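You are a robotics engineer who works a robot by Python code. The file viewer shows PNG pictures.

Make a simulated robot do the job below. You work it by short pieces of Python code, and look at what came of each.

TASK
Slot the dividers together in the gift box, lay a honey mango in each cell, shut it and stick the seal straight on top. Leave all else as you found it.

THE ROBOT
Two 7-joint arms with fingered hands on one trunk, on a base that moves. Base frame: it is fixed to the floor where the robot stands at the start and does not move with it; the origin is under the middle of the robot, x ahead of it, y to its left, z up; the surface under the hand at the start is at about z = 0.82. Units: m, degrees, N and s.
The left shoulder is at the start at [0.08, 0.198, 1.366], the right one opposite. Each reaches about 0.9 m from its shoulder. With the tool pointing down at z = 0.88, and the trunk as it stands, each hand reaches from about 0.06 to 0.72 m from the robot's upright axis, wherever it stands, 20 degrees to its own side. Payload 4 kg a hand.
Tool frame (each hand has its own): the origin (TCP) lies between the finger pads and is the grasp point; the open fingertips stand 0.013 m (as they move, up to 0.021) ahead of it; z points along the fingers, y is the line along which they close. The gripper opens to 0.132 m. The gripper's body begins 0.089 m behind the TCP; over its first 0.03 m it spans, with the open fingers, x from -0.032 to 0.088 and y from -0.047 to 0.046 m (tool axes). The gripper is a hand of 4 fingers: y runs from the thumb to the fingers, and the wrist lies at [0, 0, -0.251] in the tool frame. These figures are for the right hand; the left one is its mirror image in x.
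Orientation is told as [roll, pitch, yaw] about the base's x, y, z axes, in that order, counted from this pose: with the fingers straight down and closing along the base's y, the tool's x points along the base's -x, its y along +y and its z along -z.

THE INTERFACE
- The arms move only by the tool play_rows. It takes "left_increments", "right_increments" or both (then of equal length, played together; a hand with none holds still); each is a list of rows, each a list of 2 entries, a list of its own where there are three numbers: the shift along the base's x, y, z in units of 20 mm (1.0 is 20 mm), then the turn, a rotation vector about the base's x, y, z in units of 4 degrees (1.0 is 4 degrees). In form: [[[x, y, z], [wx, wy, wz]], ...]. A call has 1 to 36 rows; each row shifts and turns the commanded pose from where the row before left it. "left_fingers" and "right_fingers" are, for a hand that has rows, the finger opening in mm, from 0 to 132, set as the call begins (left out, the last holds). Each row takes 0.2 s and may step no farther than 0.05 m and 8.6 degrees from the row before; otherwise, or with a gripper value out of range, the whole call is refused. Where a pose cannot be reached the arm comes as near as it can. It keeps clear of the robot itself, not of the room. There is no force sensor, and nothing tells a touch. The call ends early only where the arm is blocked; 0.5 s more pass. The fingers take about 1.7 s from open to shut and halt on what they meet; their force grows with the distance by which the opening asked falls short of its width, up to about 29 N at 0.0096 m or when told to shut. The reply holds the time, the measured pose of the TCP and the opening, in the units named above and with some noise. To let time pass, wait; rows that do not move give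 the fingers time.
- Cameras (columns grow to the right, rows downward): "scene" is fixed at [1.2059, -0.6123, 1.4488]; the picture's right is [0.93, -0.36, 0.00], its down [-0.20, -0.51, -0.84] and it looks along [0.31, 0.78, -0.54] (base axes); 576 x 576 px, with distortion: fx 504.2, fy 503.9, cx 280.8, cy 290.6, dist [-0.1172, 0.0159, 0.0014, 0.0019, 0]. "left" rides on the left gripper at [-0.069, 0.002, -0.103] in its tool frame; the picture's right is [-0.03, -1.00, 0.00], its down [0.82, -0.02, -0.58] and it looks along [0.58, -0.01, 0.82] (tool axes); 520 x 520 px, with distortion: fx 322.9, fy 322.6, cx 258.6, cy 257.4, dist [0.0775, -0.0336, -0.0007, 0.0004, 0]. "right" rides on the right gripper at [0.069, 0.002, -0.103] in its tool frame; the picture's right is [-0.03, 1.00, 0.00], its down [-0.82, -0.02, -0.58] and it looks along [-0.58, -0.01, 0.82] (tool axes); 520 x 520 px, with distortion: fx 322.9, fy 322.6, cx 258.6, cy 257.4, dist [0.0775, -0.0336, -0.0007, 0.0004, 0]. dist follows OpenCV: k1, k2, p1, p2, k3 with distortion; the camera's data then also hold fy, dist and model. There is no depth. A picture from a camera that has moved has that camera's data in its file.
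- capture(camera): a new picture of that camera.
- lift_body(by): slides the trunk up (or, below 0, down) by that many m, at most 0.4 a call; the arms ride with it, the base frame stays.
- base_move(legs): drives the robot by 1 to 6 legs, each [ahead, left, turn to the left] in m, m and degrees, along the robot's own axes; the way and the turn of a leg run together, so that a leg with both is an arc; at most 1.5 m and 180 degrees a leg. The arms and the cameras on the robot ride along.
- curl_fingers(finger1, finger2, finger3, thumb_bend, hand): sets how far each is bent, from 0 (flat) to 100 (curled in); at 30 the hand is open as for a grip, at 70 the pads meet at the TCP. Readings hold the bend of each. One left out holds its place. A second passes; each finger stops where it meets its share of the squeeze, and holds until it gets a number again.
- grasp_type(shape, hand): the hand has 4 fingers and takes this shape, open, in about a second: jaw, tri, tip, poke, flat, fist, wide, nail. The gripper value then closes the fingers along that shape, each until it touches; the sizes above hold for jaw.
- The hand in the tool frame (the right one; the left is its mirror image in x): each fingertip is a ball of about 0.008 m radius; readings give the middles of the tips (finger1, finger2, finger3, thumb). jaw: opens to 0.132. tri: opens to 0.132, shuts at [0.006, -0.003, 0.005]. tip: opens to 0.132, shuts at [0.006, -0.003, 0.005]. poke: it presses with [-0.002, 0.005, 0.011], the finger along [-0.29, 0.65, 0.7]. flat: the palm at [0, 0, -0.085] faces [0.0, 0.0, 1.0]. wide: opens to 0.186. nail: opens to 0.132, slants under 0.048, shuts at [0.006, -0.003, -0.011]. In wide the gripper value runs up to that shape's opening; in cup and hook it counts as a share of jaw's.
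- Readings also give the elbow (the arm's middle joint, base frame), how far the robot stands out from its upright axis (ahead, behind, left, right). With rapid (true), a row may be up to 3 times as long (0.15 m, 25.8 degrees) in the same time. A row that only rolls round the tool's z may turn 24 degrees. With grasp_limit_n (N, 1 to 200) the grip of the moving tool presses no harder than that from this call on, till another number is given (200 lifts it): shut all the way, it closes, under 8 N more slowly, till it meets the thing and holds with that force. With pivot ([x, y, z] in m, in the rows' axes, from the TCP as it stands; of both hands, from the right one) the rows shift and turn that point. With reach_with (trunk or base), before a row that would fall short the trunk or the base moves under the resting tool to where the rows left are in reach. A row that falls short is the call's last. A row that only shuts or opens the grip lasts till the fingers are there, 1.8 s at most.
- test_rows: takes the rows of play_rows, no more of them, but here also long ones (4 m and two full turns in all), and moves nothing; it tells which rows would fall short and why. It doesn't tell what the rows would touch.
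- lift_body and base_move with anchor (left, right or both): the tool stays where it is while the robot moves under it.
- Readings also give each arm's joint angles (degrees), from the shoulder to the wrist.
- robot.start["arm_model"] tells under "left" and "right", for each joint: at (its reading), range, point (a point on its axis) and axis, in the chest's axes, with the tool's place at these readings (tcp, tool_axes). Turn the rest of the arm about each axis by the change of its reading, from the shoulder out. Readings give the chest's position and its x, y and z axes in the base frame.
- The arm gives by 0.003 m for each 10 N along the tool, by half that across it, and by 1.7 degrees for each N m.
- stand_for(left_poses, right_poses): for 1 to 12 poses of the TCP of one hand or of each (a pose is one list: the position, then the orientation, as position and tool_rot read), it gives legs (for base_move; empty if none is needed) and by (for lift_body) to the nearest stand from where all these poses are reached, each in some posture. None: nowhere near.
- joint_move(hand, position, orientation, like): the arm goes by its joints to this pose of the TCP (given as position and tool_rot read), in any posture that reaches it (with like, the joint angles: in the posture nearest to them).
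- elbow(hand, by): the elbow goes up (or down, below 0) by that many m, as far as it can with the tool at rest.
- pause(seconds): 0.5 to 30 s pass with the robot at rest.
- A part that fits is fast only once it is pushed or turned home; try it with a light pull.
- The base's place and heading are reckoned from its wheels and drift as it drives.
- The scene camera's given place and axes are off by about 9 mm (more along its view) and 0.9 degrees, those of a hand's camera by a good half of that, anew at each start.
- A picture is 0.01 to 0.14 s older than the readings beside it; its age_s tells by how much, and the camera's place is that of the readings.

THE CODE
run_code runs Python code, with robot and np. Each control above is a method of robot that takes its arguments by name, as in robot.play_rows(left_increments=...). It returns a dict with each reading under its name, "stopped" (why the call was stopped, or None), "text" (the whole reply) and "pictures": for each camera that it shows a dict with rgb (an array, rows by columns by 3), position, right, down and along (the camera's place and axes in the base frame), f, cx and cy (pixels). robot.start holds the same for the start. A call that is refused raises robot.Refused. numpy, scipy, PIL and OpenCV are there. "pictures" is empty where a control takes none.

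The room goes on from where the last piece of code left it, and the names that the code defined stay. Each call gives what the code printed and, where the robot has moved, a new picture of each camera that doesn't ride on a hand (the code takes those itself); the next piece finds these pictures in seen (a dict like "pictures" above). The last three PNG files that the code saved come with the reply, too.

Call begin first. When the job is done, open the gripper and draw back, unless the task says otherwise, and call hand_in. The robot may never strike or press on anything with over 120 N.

Request:
begin()

```text
The code runs in /workdir/runs/start0.
t: 0.0
left_position: [0.5976, 0.2194, 0.971]
left_tool_rot: [-0.1, 0.1, 0.0]
left_gripper_width: 0.1318
left_shape: jaw
left_bend: [30.0, 30.0, 30.0, 30.0]
left_fingertips: [[-0.0178, 0.0741, 0.0048], [0.0183, 0.0743, 0.0052], [0.018, -0.0742, 0.0047], [-0.0171, -0.074, 0.0045]]
left_joint angles: [2.4, 16.6, 45.7, 46.8, 126.0, 140.1, -146.4]
left_elbow: [0.291, 0.2051, 1.1577]
right_position: [0.5922, -0.2329, 0.9498]
right_tool_rot: [0.1, 0.0, 0.0]
right_gripper_width: 0.132
right_shape: jaw
right_bend: [30.0, 30.0, 30.0, 30.0]
right_fingertips: [[0.0167, 0.0741, 0.0053], [-0.0179, 0.0743, 0.005], [-0.0182, -0.0741, 0.0045], [0.0179, -0.0746, 0.0049]]
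right_joint angles: [3.8, 22.4, 25.3, 63.9, 122.0, 145.3, 28.2]
right_elbow: [0.2902, -0.2112, 1.125]
trunk travel left (down, up): [-0.775, 0.065]
robot x, y, heading: [0.002, -0.0023, 0.2]
stands out: [0.692, 0.275, 0.302, 0.314]
chest position: [0.0047, -0.0007, 1.3648]
chest axes: [[1.0, 0.0, -0.0031], [0.0, 1.0, 0.0], [0.0031, 0.0, 1.0]]
at 0 s; pictures: scene
```

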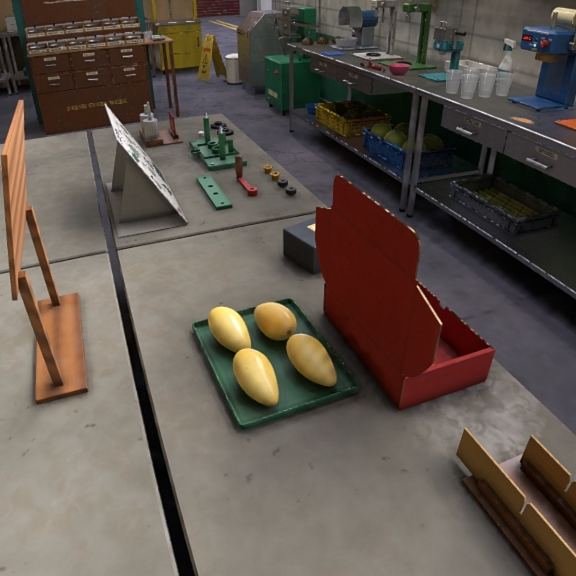

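```python
from PIL import Image
import cv2, json
print(robot.start.keys())
for c in ['left','right','scene']:
    r=robot.capture(camera=c)
    p=r['pictures'][c]
    print({k:v for k,v in p.items() if k!='rgb'})
    im=Image.fromarray(p['rgb'])
    if c=='scene': im=im.resize((1152,1152),Image.LANCZOS)
    im.save(f'{c}.png')
print(robot.start['arm_model'])
print([m for m in dir(robot) if not m.startswith('_')])
```

```text
dict_keys(['stopped', 'text', 't', 'left_position', 'left_tool_rot', 'left_gripper_width', 'left_shape', 'left_bend', 'left_fingertips', 'left_joint angles', 'left_elbow', 'right_position', 'right_tool_rot', 'right_gripper_width', 'right_shape', 'right_bend', 'right_fingertips', 'right_joint angles', 'right_elbow', 'trunk travel left (down, up)', 'robot x, y, heading', 'stands out', 'chest position', 'chest axes', 'pictures', 'arm_model'])
{'position': array([0.6644, 0.2208, 1.0747]), 'right': array([ 2.600e-02, -9.997e-01, -8.000e-04]), 'down': array([-0.8159, -0.0217,  0.5778]), 'along': array([-0.5776, -0.0144, -0.8162]), 'f': 322.9, 'cx': 258.6, 'cy': 257.4, 'fy': 322.6, 'dist': array([ 0.0775, -0.0336, -0.0007,  0.0004,  0.    ]), 'model': 'radial', 'age_s': 0.055}
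{'position': array([ 0.5233, -0.2291,  1.0525]), 'right': array([ 2.590e-02,  9.997e-01, -4.000e-04]), 'down': array([ 0.8167, -0.0209,  0.5766]), 'along': array([ 0.5764, -0.0153, -0.817 ]), 'f': 322.9, 'cx': 258.6, 'cy': 257.4, 'fy': 322.6, 'dist': array([ 0.0775, -0.0336, -0.0007,  0.0004,  0.    ]), 'model': 'radial', 'age_s': 0.024}
{'position': array([ 1.2059, -0.6123,  1.4488]), 'right': array([ 0.9311, -0.3648,  0.    ]), 'down': array([-0.1983, -0.5062, -0.8393]), 'along': array([ 0.3062,  0.7815, -0.5436]), 'f': 504.2, 'cx': 280.8, 'cy': 290.6, 'fy': 503.9, 'dist': array([-0.1172,  0.0159,  0.0014,  0.0019,  0.    ]), 'model': 'radial', 'age_s': 0.049}
{'left': {'at': [2.36, 16.6, 45.72, 46.77, 125.98, 140.09, -146.38], 'range': [[-107.0, 107.0], [-66.0, 124.0], [-26.0, 95.0], [2.0, 147.0], [-164.0, 164.0], [-164.0, 164.0], [-172.0, 172.0]], 'point': [[0.0754, 0.1976, 0.1004], [0.0757, 0.1976, 0.0004], [0.1242, 0.1996, -0.1604], [0.2896, 0.2064, -0.206], [0.3936, 0.2107, -0.2078], [0.5893, 0.2187, -0.1393], [0.5897, 0.2187, -0.2093]], 'axis': [[-0.0031, 0.0, 1.0], [0.0412, -0.9992, 0.0002], [0.0412, -0.9992, 0.0002], [0.0412, -0.9992, 0.0002], [-0.9432, -0.0389, -0.3301], [-0.7238, 0.4794, 0.4963], [-0.0053, 0.0, 1.0]], 'slides': [False, False, False, False, False, False, False], 'tcp': [0.5906, 0.2187, -0.3907], 'tool_axes': [[-1.0, 0.0, -0.0053], [0.0, 1.0, 0.0], [0.0053, 0.0, -1.0]]}, 'right': {'at': [3.79, 22.44, 25.26, 63.9, 122.03, 145.26, 28.24], 'range': [[-107.0, 107.0], [-66.0, 124.0], [-26.0, 95.0], [2.0, 147.0], [-164.0, 164.0], [-164.0, 164.0], [-172.0, 172.0]], 'point': [[0.0754, -0.1975, 0.1004], [0.0757, -0.1975, 0.0004], [0.1402, -0.2017, -0.1546], [0.2886, -0.2115, -0.2405], [0.3924, -0.2184, -0.2378], [0.5846, -0.2312, -0.1608], [0.585, -0.2312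, -0.2308]], 'axis': [[0.0031, 0.0, -1.0], [-0.0661, -0.9978, -0.0002], [-0.0661, -0.9978, -0.0002], [-0.0661, -0.9978, -0.0002], [0.9266, -0.0614, 0.3711], [0.7656, 0.4097, -0.496], [0.0055, 0.0, -1.0]], 'slides': [False, False, False, False, False, False, False], 'tcp': [0.586, -0.2312, -0.4121], 'tool_axes': [[-1.0, 0.0001, -0.0055], [0.0001, 1.0, 0.0], [0.0055, 0.0, -1.0]]}}
['Refused', 'start']
at 0 s; pictures: left.png, right.png, scene.png
```

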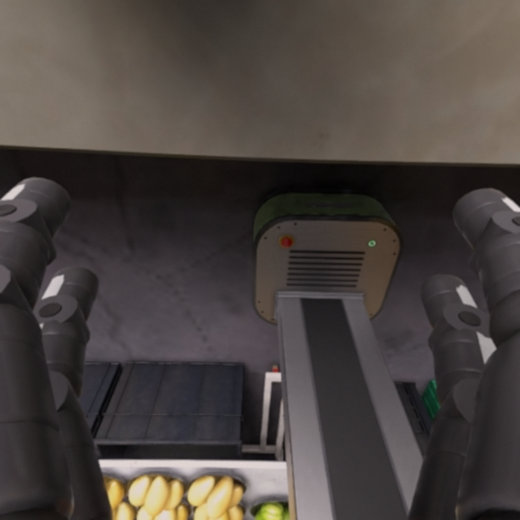

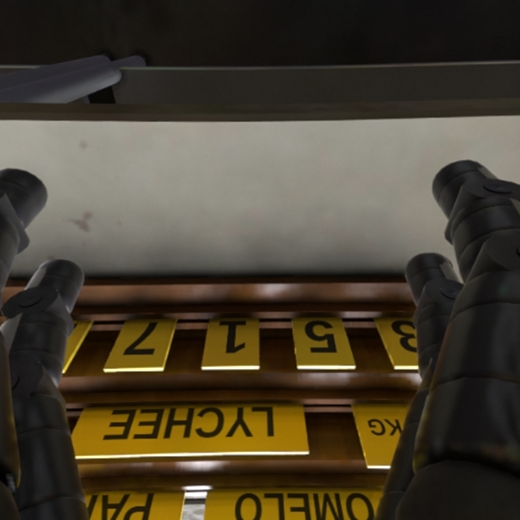

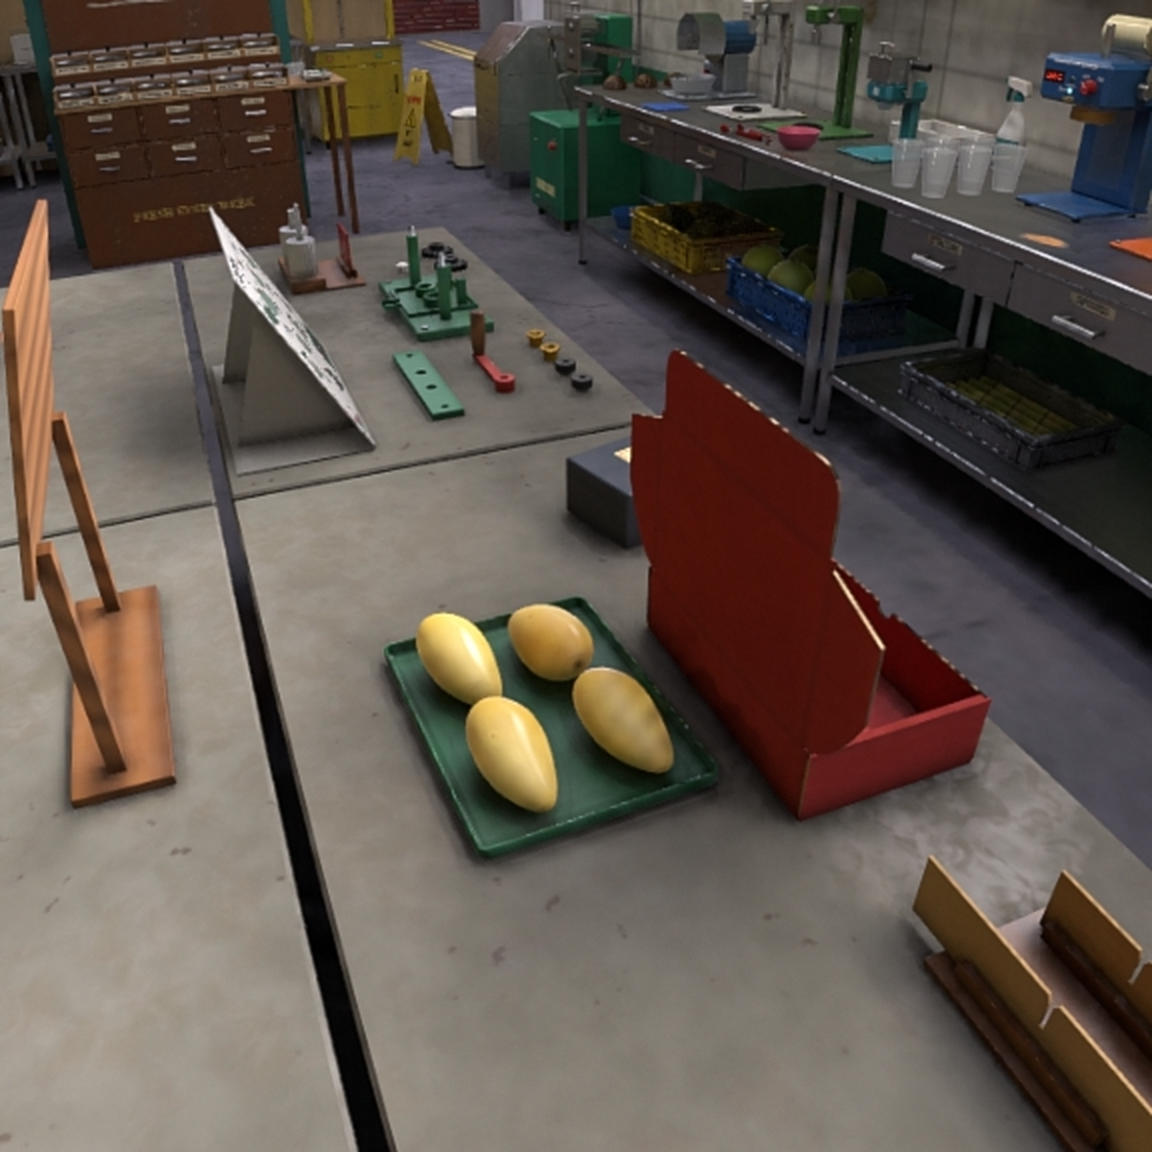

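```python
src = r'''
import numpy as np, cv2, time
from PIL import Image, ImageDraw
from scipy.spatial.transform import Rotation as Rot, Slerp
R0=np.diag([-1.,1.,-1.])
def rpy2R(r): return Rot.from_euler('xyz',r,degrees=True).as_matrix()@R0
def R2rpy(R): return Rot.from_matrix(R@R0).as_euler('xyz',degrees=True)
def Rax(ax,deg): 
    ax=np.array(ax,float); return Rot.from_rotvec(ax/np.linalg.norm(ax)*np.radians(deg)).as_matrix()
def Kmat(p): return np.array([[p['f'],0,p['cx']],[0,p.get('fy',p['f']),p['cy']],[0,0,1.]])
def camR(p): return np.array([p['right'],p['down'],p['along']],float).T
def ray(p,uv):
    n=cv2.undistortPointsIter(np.array([[uv]],float),Kmat(p),np.array(p['dist'],float),None,None,(cv2.TERM_CRITERIA_COUNT|cv2.TERM_CRITERIA_EPS,50,1e-9))[0,0]
    d=camR(p)@np.array([n[0],n[1],1.]); return np.array(p['position'],float),d/np.linalg.norm(d)
def onz(p,uv,z):
    o,d=ray(p,uv); return o+d*(z-o[2])/d[2]
def onplane(p,uv,p0,n):
    o,d=ray(p,uv); n=np.array(n,float); return o+d*np.dot(np.array(p0)-o,n)/np.dot(d,n)
def proj(p,X):
    X=np.atleast_2d(np.array(X,float)); c=(X-p['position'])@camR(p)
    uv,_=cv2.projectPoints(c.reshape(-1,1,3),np.zeros(3),np.zeros(3),Kmat(p),np.array(p['dist'],float))
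    return uv.reshape(-1,2)
def tri(obs):
    A=np.zeros((3,3));b=np.zeros(3);rs=[]
    for p,uv in obs:
        o,d=ray(p,uv);M=np.eye(3)-np.outer(d,d);A+=M;b+=M@o;rs.append((o,M))
    X=np.linalg.solve(A,b)
    return X,[round(float(np.linalg.norm(M@(X-o))),4) for o,M in rs]
'''
open('/workdir/h1.py','w').write(src)
exec(src)
np.set_printoptions(precision=4,suppress=True,linewidth=160)
S0=robot.capture(camera='scene')['pictures']['scene']
for n,uv in dict(box_bl=(400,409),box_fl=(486,381),box_br=(324,313),tray1=(242,427),tray2=(358,390),tray3=(193,325),tray4=(291,300),rack=(463,480),edge1=(575,432),edge2=(320,203),edge3=(221,114),gap1=(187,575),gap2=(90,131),seam=(117,249),seal=(313,273),easel=(36,402)).items():
    print(n,onz(S0,uv,0.82))
```

```text
box_bl [ 1.6135 -0.1264  0.82  ]
box_fl [ 1.7982 -0.1277  0.82  ]
box_br [1.6142 0.1754 0.82  ]
tray1 [ 1.3521 -0.0657  0.82  ]
tray2 [ 1.5691 -0.059   0.82  ]
tray3 [1.3415 0.2357 0.82  ]
tray4 [1.5672 0.2475 0.82  ]
rack [ 1.6228 -0.2866  0.82  ]
edge1 [ 1.8563 -0.2864  0.82  ]
edge2 [1.8608 0.7205 0.82  ]
edge3 [1.8872 1.9817 0.82  ]
gap1 [ 1.2108 -0.2761  0.82  ]
gap2 [1.2217 1.9386 0.82  ]
seam [1.2266 0.6428 0.82  ]
seal [1.6615 0.3364 0.82  ]
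easel [1.0276 0.1139 0.82  ]
at 0 s; pictures: none, as the robot has not moved
```

```python
src2 = r'''
ST={'r':robot.start}
def upd(r):
    ST['r']=r
    if r.get('stopped'): print('STOPPED:',r['stopped'])
    return r
def pose(h): r=ST['r']; return np.array(r[h+'_position'],float), rpy2R(r[h+'_tool_rot'])
def mkrows(p0,Ra,p1,Rb,step=0.03,ang=7.0,nmin=1):
    dp=np.array(p1,float)-p0; rv=np.degrees(Rot.from_matrix(Rb@Ra.T).as_rotvec())
    n=int(max(nmin,np.ceil(np.linalg.norm(dp)/step),np.ceil(np.linalg.norm(rv)/ang)))
    return [[list(map(float,dp/n/0.02)),list(map(float,rv/n/4))] for _ in range(n)]
def play(h,rows,fingers=None,**kw):
    r=None
    for i in range(0,len(rows),36):
        a={h+'_increments':rows[i:i+36]}
        if fingers is not None: a[h+'_fingers']=fingers
        r=upd(robot.play_rows(**a,**kw))
        if r.get('stopped'): break
    return r
def show(h=None):
    r=ST['r']
    for k in ([h] if h else ['left','right']):
        print(k,np.array(r[k+'_position']),r[k+'_tool_rot'],'w',r[k+'_gripper_width'],'q',r[k+'_joint angles'])
    if not h: print('base',r['robot x, y, heading'],'out',r['stands out'],'trunk',r['trunk travel left (down, up)'],'t',r['t'])
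def go(h,p=None,R=None,fingers=None,step=0.03,ang=7.0,nmin=1,**kw):
    p0,Ra=pose(h)
    if p is None: p=p0
    if R is None: R=Ra
    elif np.array(R).shape==(3,): R=rpy2R(R)
    return play(h,mkrows(p0,Ra,p,R,step,ang,nmin),fingers,**kw)
def test(h,p=None,R=None):
    p0,Ra=pose(h)
    if p is None: p=p0
    if R is None: R=Ra
    elif np.array(R).shape==(3,): R=rpy2R(R)
    return robot.test_rows(**{h+'_increments':mkrows(p0,Ra,p,R,0.05,8.5)[:36]})['text']
PIC={}
def cap(c,name=None,scale=1,rot=0):
    r=robot.capture(camera=c); p=r['pictures'][c]
    if 'left_position' in r: ST['r']=r
    p=dict(p); p['read']={k:v for k,v in ST['r'].items() if k not in('pictures','text','arm_model')}
    if name:
        PIC[name]=p
        im=Image.fromarray(p['rgb'])
        if scale!=1: im=im.resize((int(im.width*scale),int(im.height*scale)),Image.LANCZOS)
        if rot: im=im.rotate(rot)
        im.save(name+'.png')
    return p
'''
open('/workdir/h2.py','w').write(src2)
exec(src2)
r=robot.capture(camera='right'); print(r.keys())
print(test('right',[0.45,-0.25,1.2],[0,0,0]))
print(test('left',[0.45,0.25,1.2],[0,0,0]))
```

```text
dict_keys(['stopped', 'text', 'taken', 'pictures'])
right hand would fall short: row 4, 5, 6 (row 4: joint 3, 6 at its end (1 is at the shoulder); short by 0.032 m and 0.0 degrees; no clear posture reaches the last pose from here; it does with the base -0.141 m ahead and 0.141 to the left; with reach_with the robot looks for a place from which the rows are in reach)
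right fingertips at the last pose, as now bent (base frame): [[0.43, -0.175, 1.196], [0.466, -0.175, 1.196], [0.466, -0.323, 1.196], [0.43, -0.323, 1.196]]
left hand would fall short: row 4, 5, 6 (row 4: joint 3, 6 at its end (1 is at the shoulder); short by 0.036 m and 0.0 degrees; no clear posture reaches the last pose from here; it does with the base -0.2 m ahead and 0.0 to the left; with reach_with the robot looks for a place from which the rows are in reach)
left fingertips at the last pose, as now bent (base frame): [[0.466, 0.323, 1.196], [0.43, 0.323, 1.196], [0.43, 0.175, 1.196], [0.466, 0.175, 1.196]]
at 0 s; pictures: scene
```

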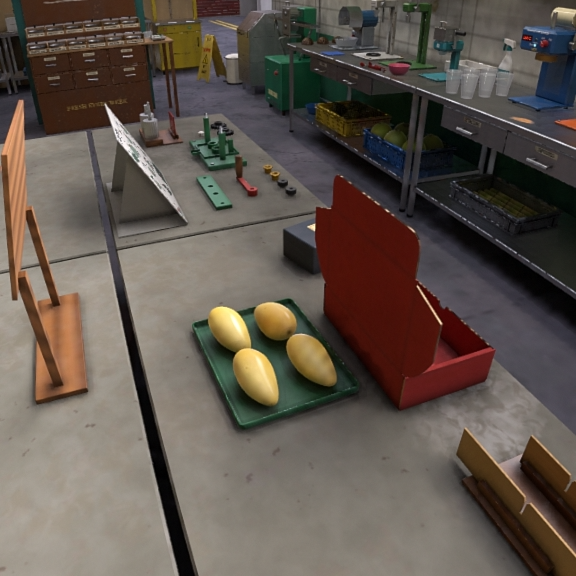

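```python
src3 = r'''
from scipy.optimize import least_squares
AM=robot.start['arm_model']
def fk(h,q,pts=False):
    m=AM[h]; R=np.eye(3); t=np.zeros(3); P=[]
    for i in range(7):
        a=np.array(m['axis'][i]); pt=np.array(m['point'][i])
        P.append(R@pt+t)
        Ri=Rax(a,q[i]-m['at'][i]); ti=pt-Ri@pt
        t=R@ti+t; R=R@Ri
    p=R@np.array(m['tcp'])+t; Rt=R@np.array(m['tool_axes']).T
    return (p,Rt,np.array(P)) if pts else (p,Rt)
def chest():
    r=ST['r']; return np.array(r['chest position']),np.array(r['chest axes']).T
def ik(h,p,R,q0=None,ch=None,margin=2,n=1):
    c,C=ch if ch is not None else chest()
    pl=C.T@(np.array(p)-c); Rl=C.T@R
    rg=np.array(AM[h]['range']); lo=rg[:,0]+margin; hi=rg[:,1]-margin
    if q0 is None: q0=np.array(ST['r'][h+'_joint angles'])
    out=[]
    rng=np.random.default_rng(0)
    for k in range(n):
        qs=np.clip(q0,lo+.01,hi-.01) if k==0 else rng.uniform(lo,hi)
        def f(q):
            pp,RR=fk(h,q); return np.r_[(pp-pl)*10,Rot.from_matrix(RR@Rl.T).as_rotvec(),1e-5*(q-qs)]
        s=least_squares(f,qs,bounds=(lo,hi),max_nfev=60)
        out.append((np.linalg.norm(s.fun[:3])/10,np.degrees(np.linalg.norm(s.fun[3:6])),s.x))
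    return out[0] if n==1 else out
'''
open('/workdir/h3.py','w').write(src3)
exec(src3)
c,C=chest()
for h in ['left','right']:
    p,R=fk(h,ST['r'][h+'_joint angles']); print(C@p+c,R2rpy(C@R))
for p,r in [([0.6,-0.23,1.1],[0,0,0]),([0.6,-0.23,1.15],[0,-35,0]),([0.6,-0.23,1.3],[0,-35,0]),([0.6,-0.3,1.3],[0,-35,-60]),([0.5,-0.4,1.3],[0,-35,-90])]:
    print(p,r,ik('right',p,rpy2R(r)))
print(test('right',[0.6,-0.23,1.25],[0,-35,0]))
```

```text
[0.5941 0.2182 0.9723] [-0.0256 -0.132   0.0185]
[ 0.5892 -0.232   0.9508] [ 0.0026 -0.1193 -0.0067]
[0.6, -0.23, 1.1] [0, 0, 0] (np.float64(3.188568873422633e-08), np.float64(2.78991682106637e-05), array([  3.5004,  22.6546,  65.9837,  28.9334, 107.5702, 162.    ,  14.0695]))
[0.6, -0.23, 1.15] [0, -35, 0] (np.float64(9.5335395177656e-09), np.float64(1.2634218412476384e-05), array([  4.8382,   9.6985,  40.4989,  96.8057, 123.9421, 146.6064,  28.1095]))
[0.6, -0.23, 1.3] [0, -35, 0] (np.float64(2.9451985480122865e-08), np.float64(3.569693084469557e-05), array([  4.8387,  13.6654,  81.1719,  57.6736, 110.6991, 162.    ,  15.053 ]))
[0.6, -0.3, 1.3] [0, -35, -60] (np.float64(3.710721833329271e-08), np.float64(5.243098791515855e-05), array([ -2.9447,  25.9548,  79.8384,  34.4464,  72.3812, 161.9999,  57.5486]))
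[0.5, -0.4, 1.3] [0, -35, -90] (np.float64(0.006549574886439065), np.float64(10.139607708391567), array([  4.6366,   7.8028,  93.    ,  39.762 ,  57.6665, 162.    ,  67.9002]))
every row is in reach
right fingertips at the last pose, as now bent (base frame): [[0.587, -0.154, 1.236], [0.616, -0.154, 1.257], [0.616, -0.302, 1.257], [0.586, -0.302, 1.236]]
at 0 s; pictures: scene
```

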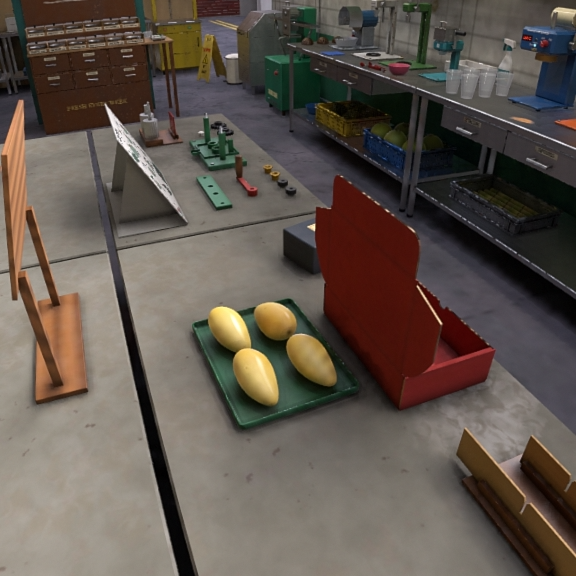

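```python
go('right',[0.58,-0.23,1.28],[0,-40,0]); show()
cap('right','a1',1.5,180)
go('right',[0.5,-0.42,1.25],[0,-40,-55]); show()
cap('right','a2',1.5,180)
```

```text
left [0.5975 0.2196 0.9708] [-0.1, 0.1, 0.0] w 0.1318 q [2.4, 19.1, 36.0, 53.2, 127.0, 138.7, -145.4]
right [ 0.5783 -0.2295  1.2803] [-0.1, -40.0, 0.0] w 0.132 q [5.3, 3.0, 71.2, 82.3, 114.8, 158.1, 18.7]
base [0.002, -0.0023, 0.2] out [0.692, 0.275, 0.302, 0.312] trunk [-0.775, 0.065] t 3.5
left [0.5977 0.219  0.971 ] [-0.1, 0.1, 0.0] w 0.1318 q [2.4, 19.7, 34.4, 54.5, 126.6, 139.2, -145.7]
right [ 0.5017 -0.4225  1.2512] [-0.1, -39.9, -55.0] w 0.132 q [15.6, -4.1, 73.9, 81.2, 87.1, 154.8, 44.0]
base [0.002, -0.0023, 0.2] out [0.692, 0.275, 0.301, 0.492] trunk [-0.789, 0.051] t 5.6
at 6 s; pictures: scene, a1.png, a2.png
```

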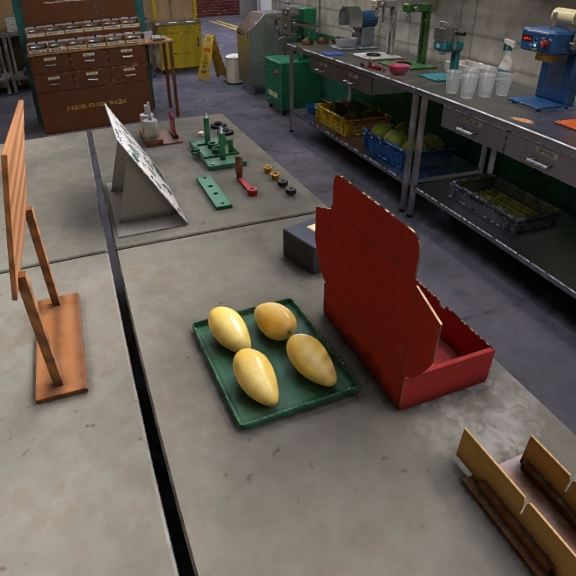

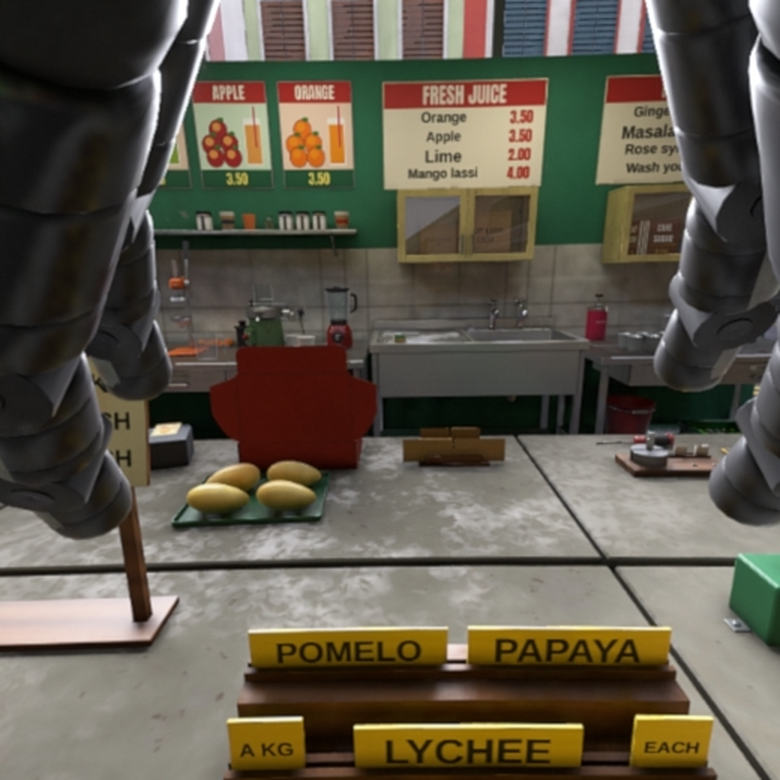

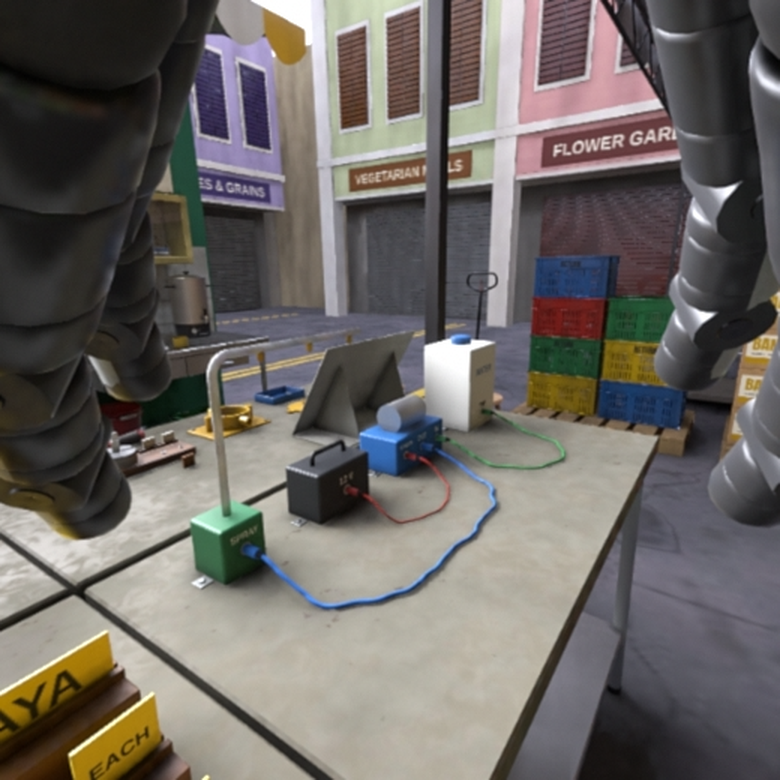

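```python
def cuv(uv,s=1.5,rot=180,N=520):
    u,v=(np.array(uv,float)+0.5)/s-0.5
    return (N-1-u,N-1-v) if rot==180 else (u,v)
print(onz(PIC['a2'],cuv((658,437)),0.82), onz(PIC['a2'],cuv((617,690)),0), onz(PIC['a2'],cuv((680,456)),0))
print(onz(PIC['a1'],cuv((517,436)),0.82))
print(test('right',[0.3,-0.55,1.2],[0,-35,-90]))
go('right',[0.3,-0.55,1.2],[0,-35,-90]); show()
cap('right','a3',1.5,180)
```

```text
[ 0.5385 -1.7777  0.82  ] [ 0.5666 -1.748   0.    ] [ 0.5583 -3.9985  0.    ]
[ 1.8064 -0.6208  0.82  ]
every row is in reach
right fingertips at the last pose, as now bent (base frame): [[0.373, -0.535, 1.185], [0.373, -0.564, 1.205], [0.225, -0.564, 1.205], [0.225, -0.535, 1.185]]
left [0.5974 0.2189 0.9713] [-0.1, 0.1, 0.0] w 0.1318 q [2.4, 20.7, 32.1, 56.5, 125.3, 141.0, -147.0]
right [ 0.2977 -0.5477  1.1991] [-0.1, -35.2, -89.8] w 0.132 q [43.3, -23.2, 80.9, 88.0, 81.9, 159.6, 47.1]
base [0.002, -0.0023, 0.2] out [0.691, 0.275, 0.301, 0.577] trunk [-0.79, 0.05] t 8.5
at 9 s; pictures: scene, a3.png
```

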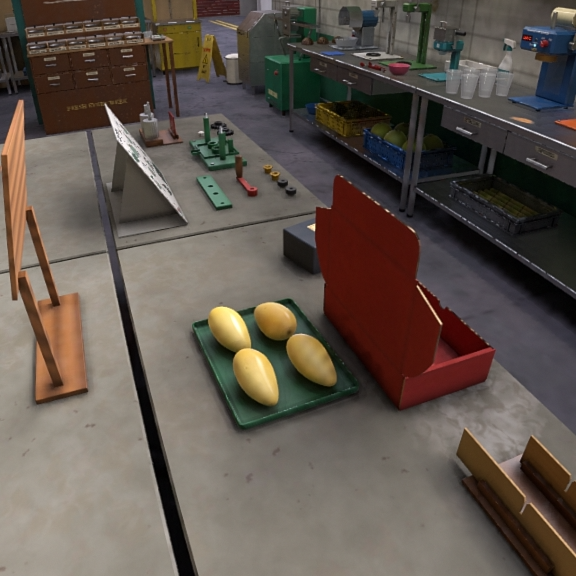

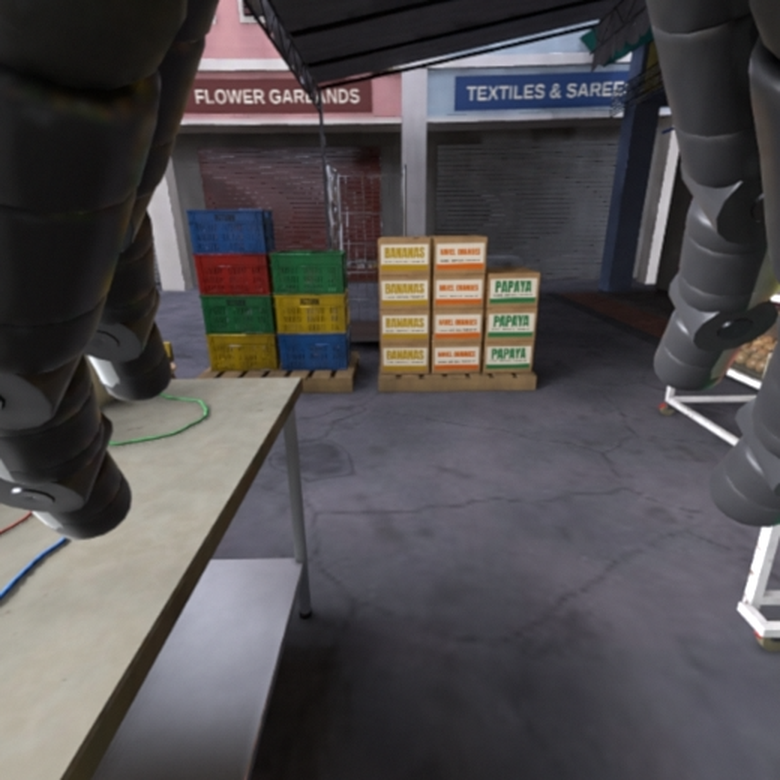

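```python
for uv in [(765,648),(665,412),(302,378),(305,615),(380,392),(535,390)]:
    print(uv,onz(PIC['a3'],cuv(uv),0.82 if uv==(302,378) else 0))
print(test('left',[0.36,0.22,1.0],[0,0,0]))
print(test('right',[0.42,-0.22,1.15],[0,-30,0]))
```

```text
(765, 648) [-0.8279 -1.5802  0.    ]
(665, 412) [-1.5608 -3.4498  0.    ]
(302, 378) [ 0.5365 -1.7639  0.82  ]
(305, 615) [ 0.5788 -1.7348  0.    ]
(380, 392) [ 0.3363 -3.9548  0.    ]
(535, 390) [-0.8511 -3.9345  0.    ]
every row is in reach
left fingertips at the last pose, as now bent (base frame): [[0.376, 0.294, 0.996], [0.34, 0.294, 0.995], [0.34, 0.146, 0.995], [0.376, 0.146, 0.995]]
right hand would fall short: row 8, 9, 10, 11 (row 8: the arm would meet the robot's body; short by 0.032 m and 8.0 degrees; another posture of the arm reaches the last pose; with reach_with the robot looks for a place from which the rows are in reach)
right fingertips at the last pose, as now bent (base frame): [[0.408, -0.145, 1.136], [0.439, -0.145, 1.154], [0.439, -0.293, 1.154], [0.407, -0.293, 1.136]]
at 9 s; pictures: scene
```

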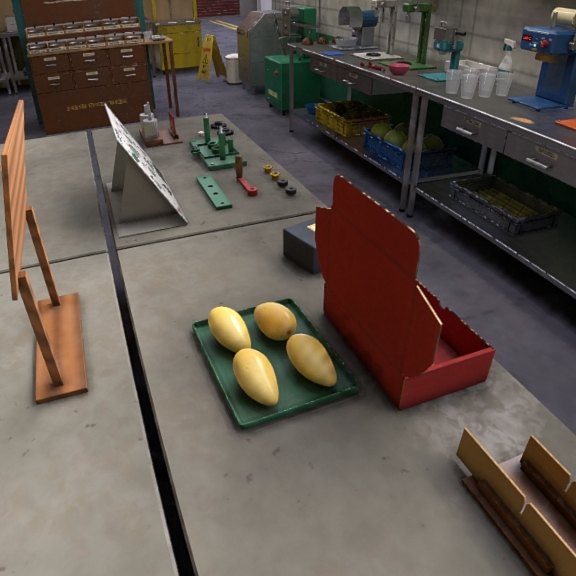

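```python
go('left',[0.36,0.22,1.0],[0,0,0])
go('right',[0.48,-0.3,1.18],[0,-30,-30])
go('right',[0.48,-0.22,1.15],[0,-30,0]); show()
upd(robot.base_move(legs=[[-0.1,0,0],[0,0,-90]])); show()
cap('right','a4',1.5,180)
```

```text
left [0.3594 0.2191 0.9974] [0.0, 0.1, -0.1] w 0.1318 q [4.5, -46.2, 75.3, 88.5, 107.2, 162.3, -167.2]
right [ 0.4807 -0.2212  1.1489] [0.1, -30.0, 0.2] w 0.132 q [5.0, -24.2, 67.4, 102.6, 116.2, 155.9, 20.0]
base [0.002, -0.0023, 0.2] out [0.511, 0.275, 0.303, 0.304] trunk [-0.787, 0.053] t 15.2
left [ 0.1294 -0.353   0.9976] [0.1, 0.1, -88.7] w 0.1318 q [4.4, -46.2, 75.3, 88.5, 107.2, 162.4, -167.2]
right [-0.3087 -0.4855  1.1503] [0.3, -29.8, -88.7] w 0.132 q [5.1, -24.3, 68.2, 101.9, 115.8, 156.4, 19.6]
base [-0.0971, -0.0012, -88.7] out [0.511, 0.275, 0.302, 0.304] trunk [-0.795, 0.045] t 20.0
at 20 s; pictures: scene, a4.png
```

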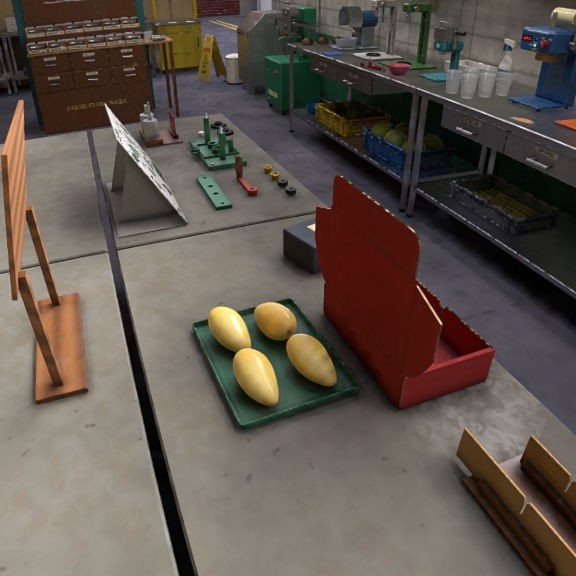

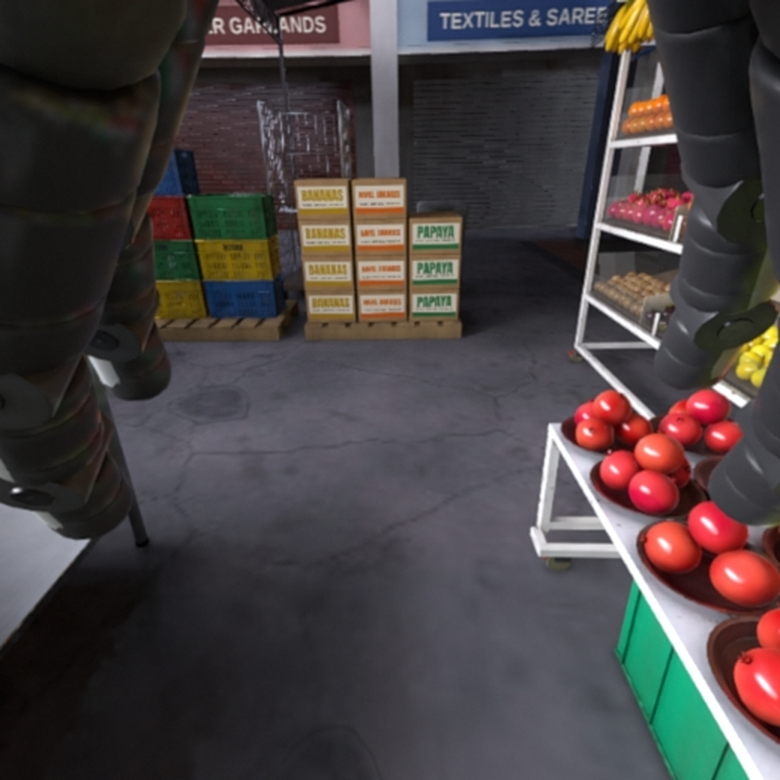

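```python
print(onz(PIC['a4'],cuv((540,556)),0.1),onz(PIC['a4'],cuv((143,546)),0.0))
upd(robot.base_move(legs=[[1.35,0,0],[1.35,0,0]])); show()
upd(robot.base_move(legs=[[0,0,88]])); show()
cap('right','a5',1.5,180)
```

```text
[-0.7435 -1.5381  0.1   ] [ 0.5889 -1.7187  0.    ]
left [ 0.1427 -2.9865  0.9991] [0.0, 0.1, -89.7] w 0.1318 q [4.5, -46.3, 75.3, 88.6, 107.2, 162.3, -167.2]
right [-0.2977 -3.1094  1.1504] [0.1, -29.8, -89.6] w 0.132 q [5.1, -24.5, 68.3, 101.9, 115.8, 156.4, 19.6]
base [-0.0787, -2.6305, -89.7] out [0.509, 0.275, 0.303, 0.304] trunk [-0.795, 0.045] t 35.1
left [ 0.2916 -2.4304  0.9972] [0.0, 0.1, -3.2] w 0.1318 q [4.5, -46.2, 75.2, 88.6, 107.3, 162.3, -167.2]
right [ 0.3876 -2.8757  1.15  ] [0.2, -29.8, -3.2] w 0.132 q [5.0, -24.4, 68.2, 101.8, 115.7, 156.4, 19.6]
base [-0.0788, -2.634, -3.1] out [0.511, 0.275, 0.303, 0.303] trunk [-0.795, 0.045] t 39.1
at 39 s; pictures: scene, a5.png
```

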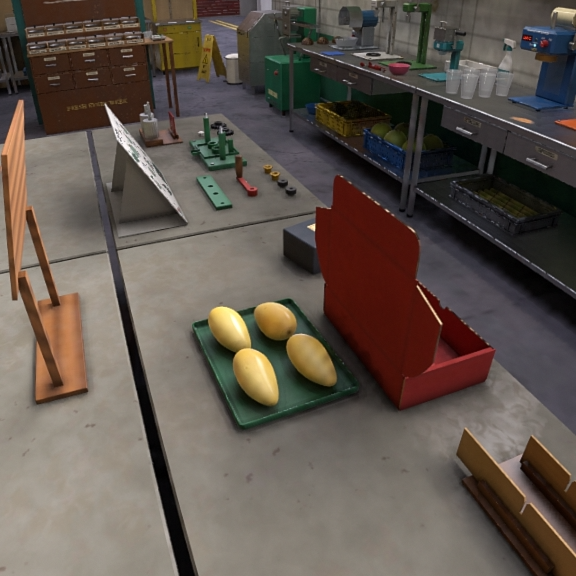

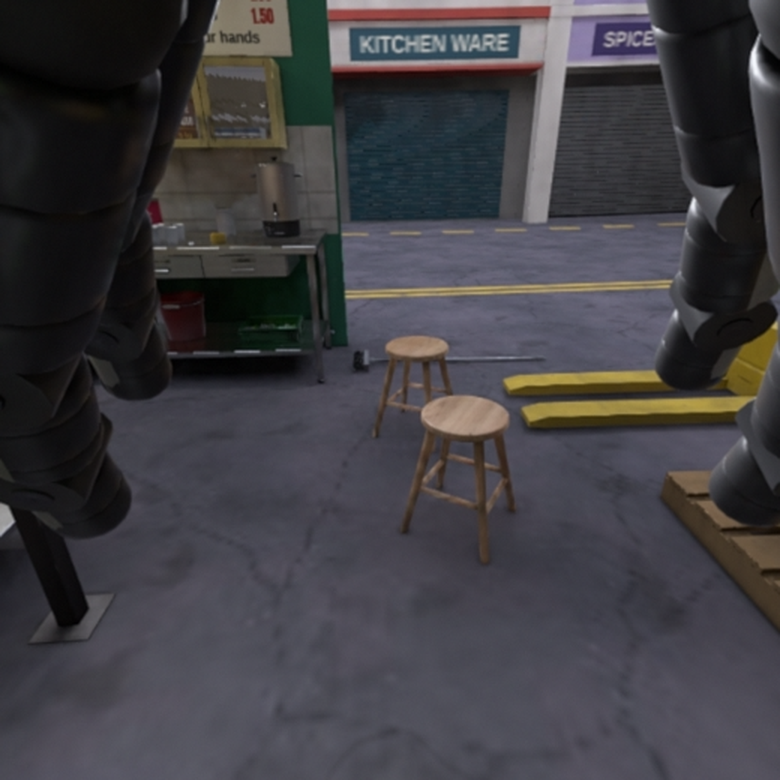

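```python
for n,uv in dict(post=(70,620),plate1=(113,594),plate2=(88,640),s1=(404,532),s2=(485,562),s3=(513,512),s4=(376,437),cleg=(321,382),pallet=(663,497),pal2=(779,628)).items():
    print(n,onz(PIC['a5'],cuv(uv),0))
upd(robot.base_move(legs=[[0,0,35]])); show()
cap('right','a6',1.5,180)
```

```text
post [ 1.3933 -1.9947  0.    ]
plate1 [ 1.4783 -2.0765  0.    ]
plate2 [ 1.3181 -2.0796  0.    ]
s1 [ 1.6602 -3.0017  0.    ]
s2 [ 1.4927 -3.2559  0.    ]
s3 [ 1.7352 -3.4263  0.    ]
s4 [ 2.3516 -2.9323  0.    ]
cleg [ 3.0642 -2.6239  0.    ]
pallet [ 1.78   -4.0319  0.    ]
pal2 [ 1.1923 -4.0053  0.    ]
left [ 0.1112 -2.2551  0.997 ] [0.0, 0.1, 31.6] w 0.1318 q [4.5, -46.2, 75.2, 88.6, 107.3, 162.3, -167.2]
right [ 0.4448 -2.5662  1.1501] [0.2, -29.7, 31.6] w 0.132 q [5.0, -24.4, 68.2, 101.8, 115.7, 156.4, 19.6]
base [-0.0783, -2.6314, 31.7] out [0.511, 0.275, 0.303, 0.303] trunk [-0.795, 0.045] t 41.1
at 41 s; pictures: scene, a6.png
```

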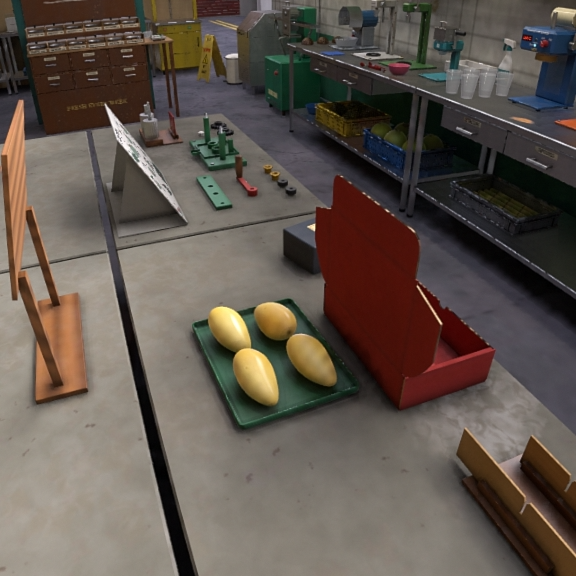

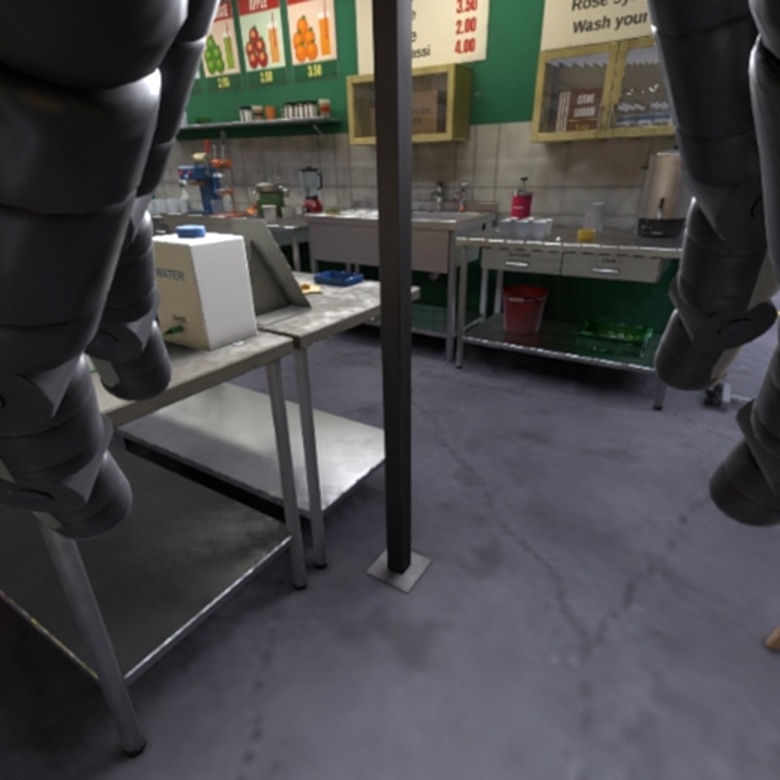

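```python
def drive(x,y,hd=None):
    bx,by,bh=ST['r']['robot x, y, heading']
    d=Rax([0,0,1],-bh)@np.array([x-bx,y-by,0])
    n=int(np.ceil(np.linalg.norm(d)/1.4))
    legs=[[float(d[0]/n),float(d[1]/n),0] for _ in range(n)] if np.linalg.norm(d)>0.002 else []
    if hd is not None:
        t=(hd-bh+180)%360-180
        if abs(t)>0.3: legs.append([0,0,float(t)])
    if legs: upd(robot.base_move(legs=legs))
    print('base',ST['r']['robot x, y, heading'])
def turn(hd):
    bh=ST['r']['robot x, y, heading'][2]
    upd(robot.base_move(legs=[[0,0,float((hd-bh+180)%360-180)]])); print('base',ST['r']['robot x, y, heading'])
turn(8)
drive(0.55,-2.53,0)
cap('right','a7',1.5,180)
```

```text
base [-0.0788, -2.6256, 7.4]
base [0.5463, -2.5327, 0.0]
at 48 s; pictures: scene, a7.png
```

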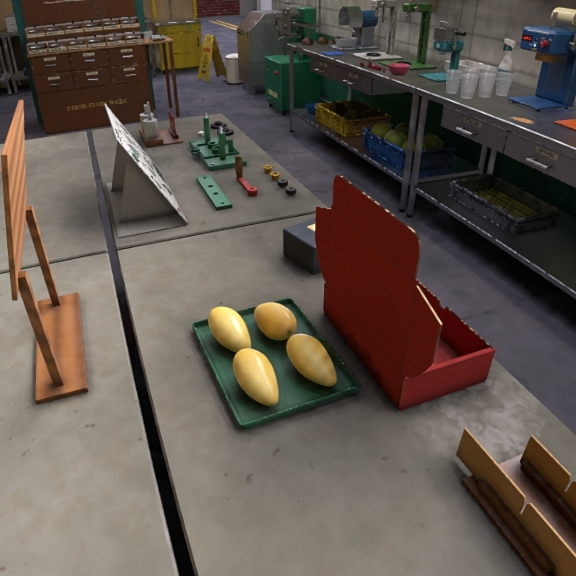

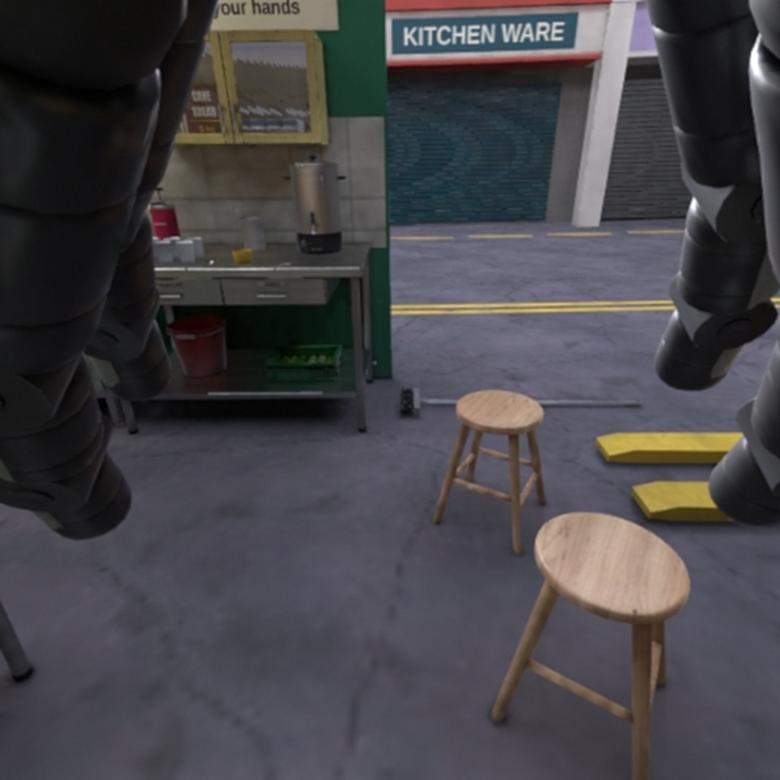

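```python
for n,uv in dict(s1=(497,722),s4=(437,522),cleg=(362,431),cleg2=(133,433),tleg=(24,678)).items():
    print(n,onz(PIC['a7'],cuv(uv),0))
print(onz(PIC['a7'],cuv((535,548)),0.45))
drive(1.75,-2.53)
turn(40)
cap('right','a8',1.5,180)
```

```text
s1 [ 1.6507 -2.9982  0.    ]
s4 [ 2.3567 -2.9355  0.    ]
cleg [ 3.061  -2.6332  0.    ]
cleg2 [ 3.1078 -1.4854  0.    ]
tleg [ 1.8121 -1.801   0.    ]
[ 1.7278 -3.0678  0.45  ]
base [1.7402, -2.5395, -1.2]
base [1.7424, -2.5422, 39.7]
at 57 s; pictures: scene, a8.png
```

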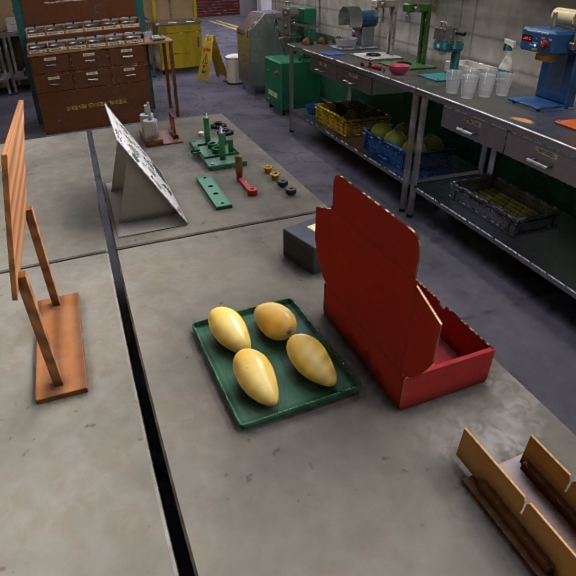

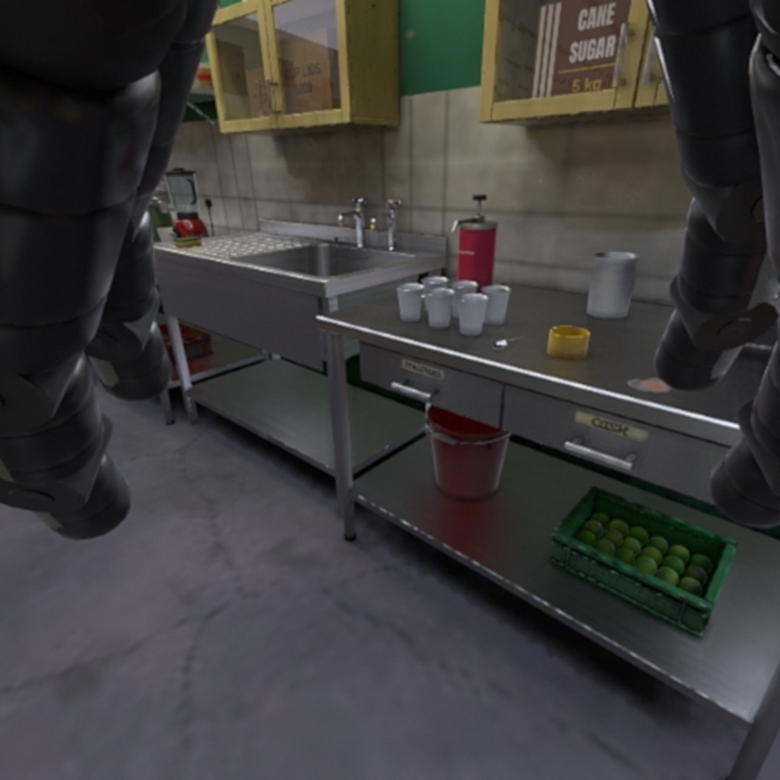

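```python
drive(2.38,-2.2,90)
cap('right','a9',1.5,180)
```

```text
base [2.3784, -2.1859, 90.5]
at 64 s; pictures: scene, a9.png
```

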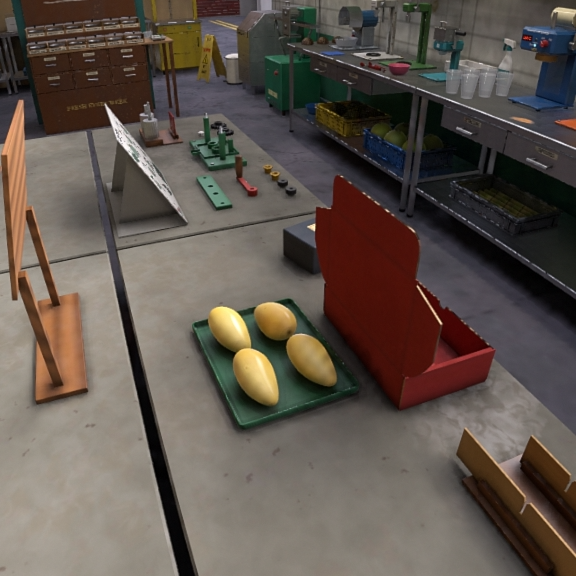

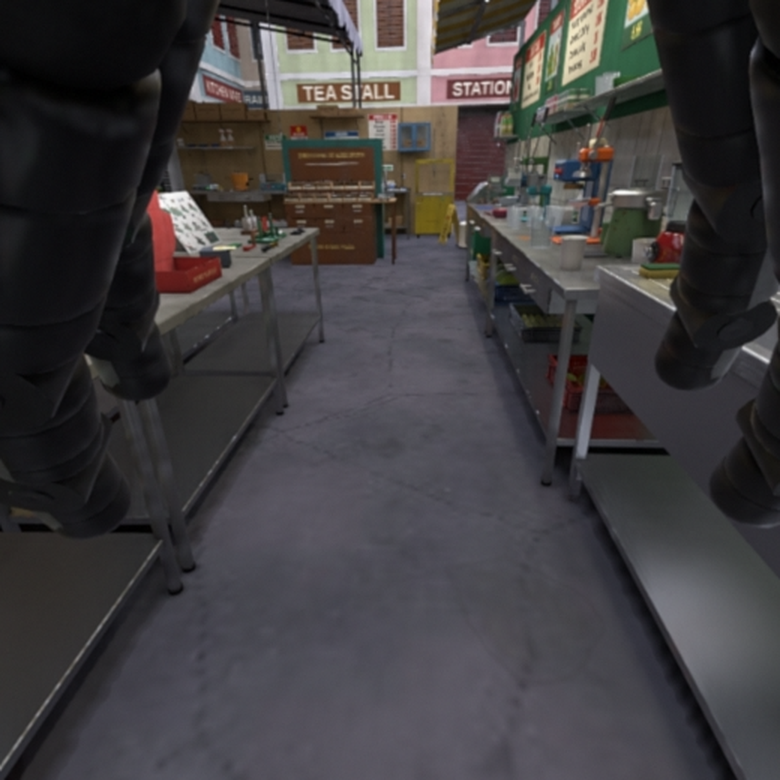

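```python
for n,uv in dict(t1=(175,593),t2=(189,571),t3=(280,413),t4=(322,342),c1=(546,485),c2=(488,337)).items():
    print(n,onz(PIC['a9'],cuv(uv),0))
drive(2.45,-0.05)
turn(180); show()
cap('right','a10',1.5,180)
```

```text
t1 [ 1.9128 -0.6726  0.    ]
t2 [ 1.9223 -0.5836  0.    ]
t3 [1.9931 0.5439 0.    ]
t4 [2.0801 1.7273 0.    ]
c1 [ 3.2304 -0.1533  0.    ]
c2 [3.3612 1.7727 0.    ]
base [2.4356, -0.0622, 89.6]
base [2.4358, -0.0578, -180.0]
left [ 2.0751 -0.2785  0.9987] [-0.2, 0.1, -180.0] w 0.1318 q [4.5, -46.2, 75.2, 88.6, 107.3, 162.3, -167.2]
right [1.9543 0.161  1.1498] [0.2, -29.8, -179.8] w 0.132 q [5.0, -24.4, 68.2, 101.8, 115.7, 156.4, 19.6]
base [2.4358, -0.0578, -180.0] out [0.511, 0.275, 0.303, 0.303] trunk [-0.795, 0.045] t 80.4
at 80 s; pictures: scene, a10.png
```

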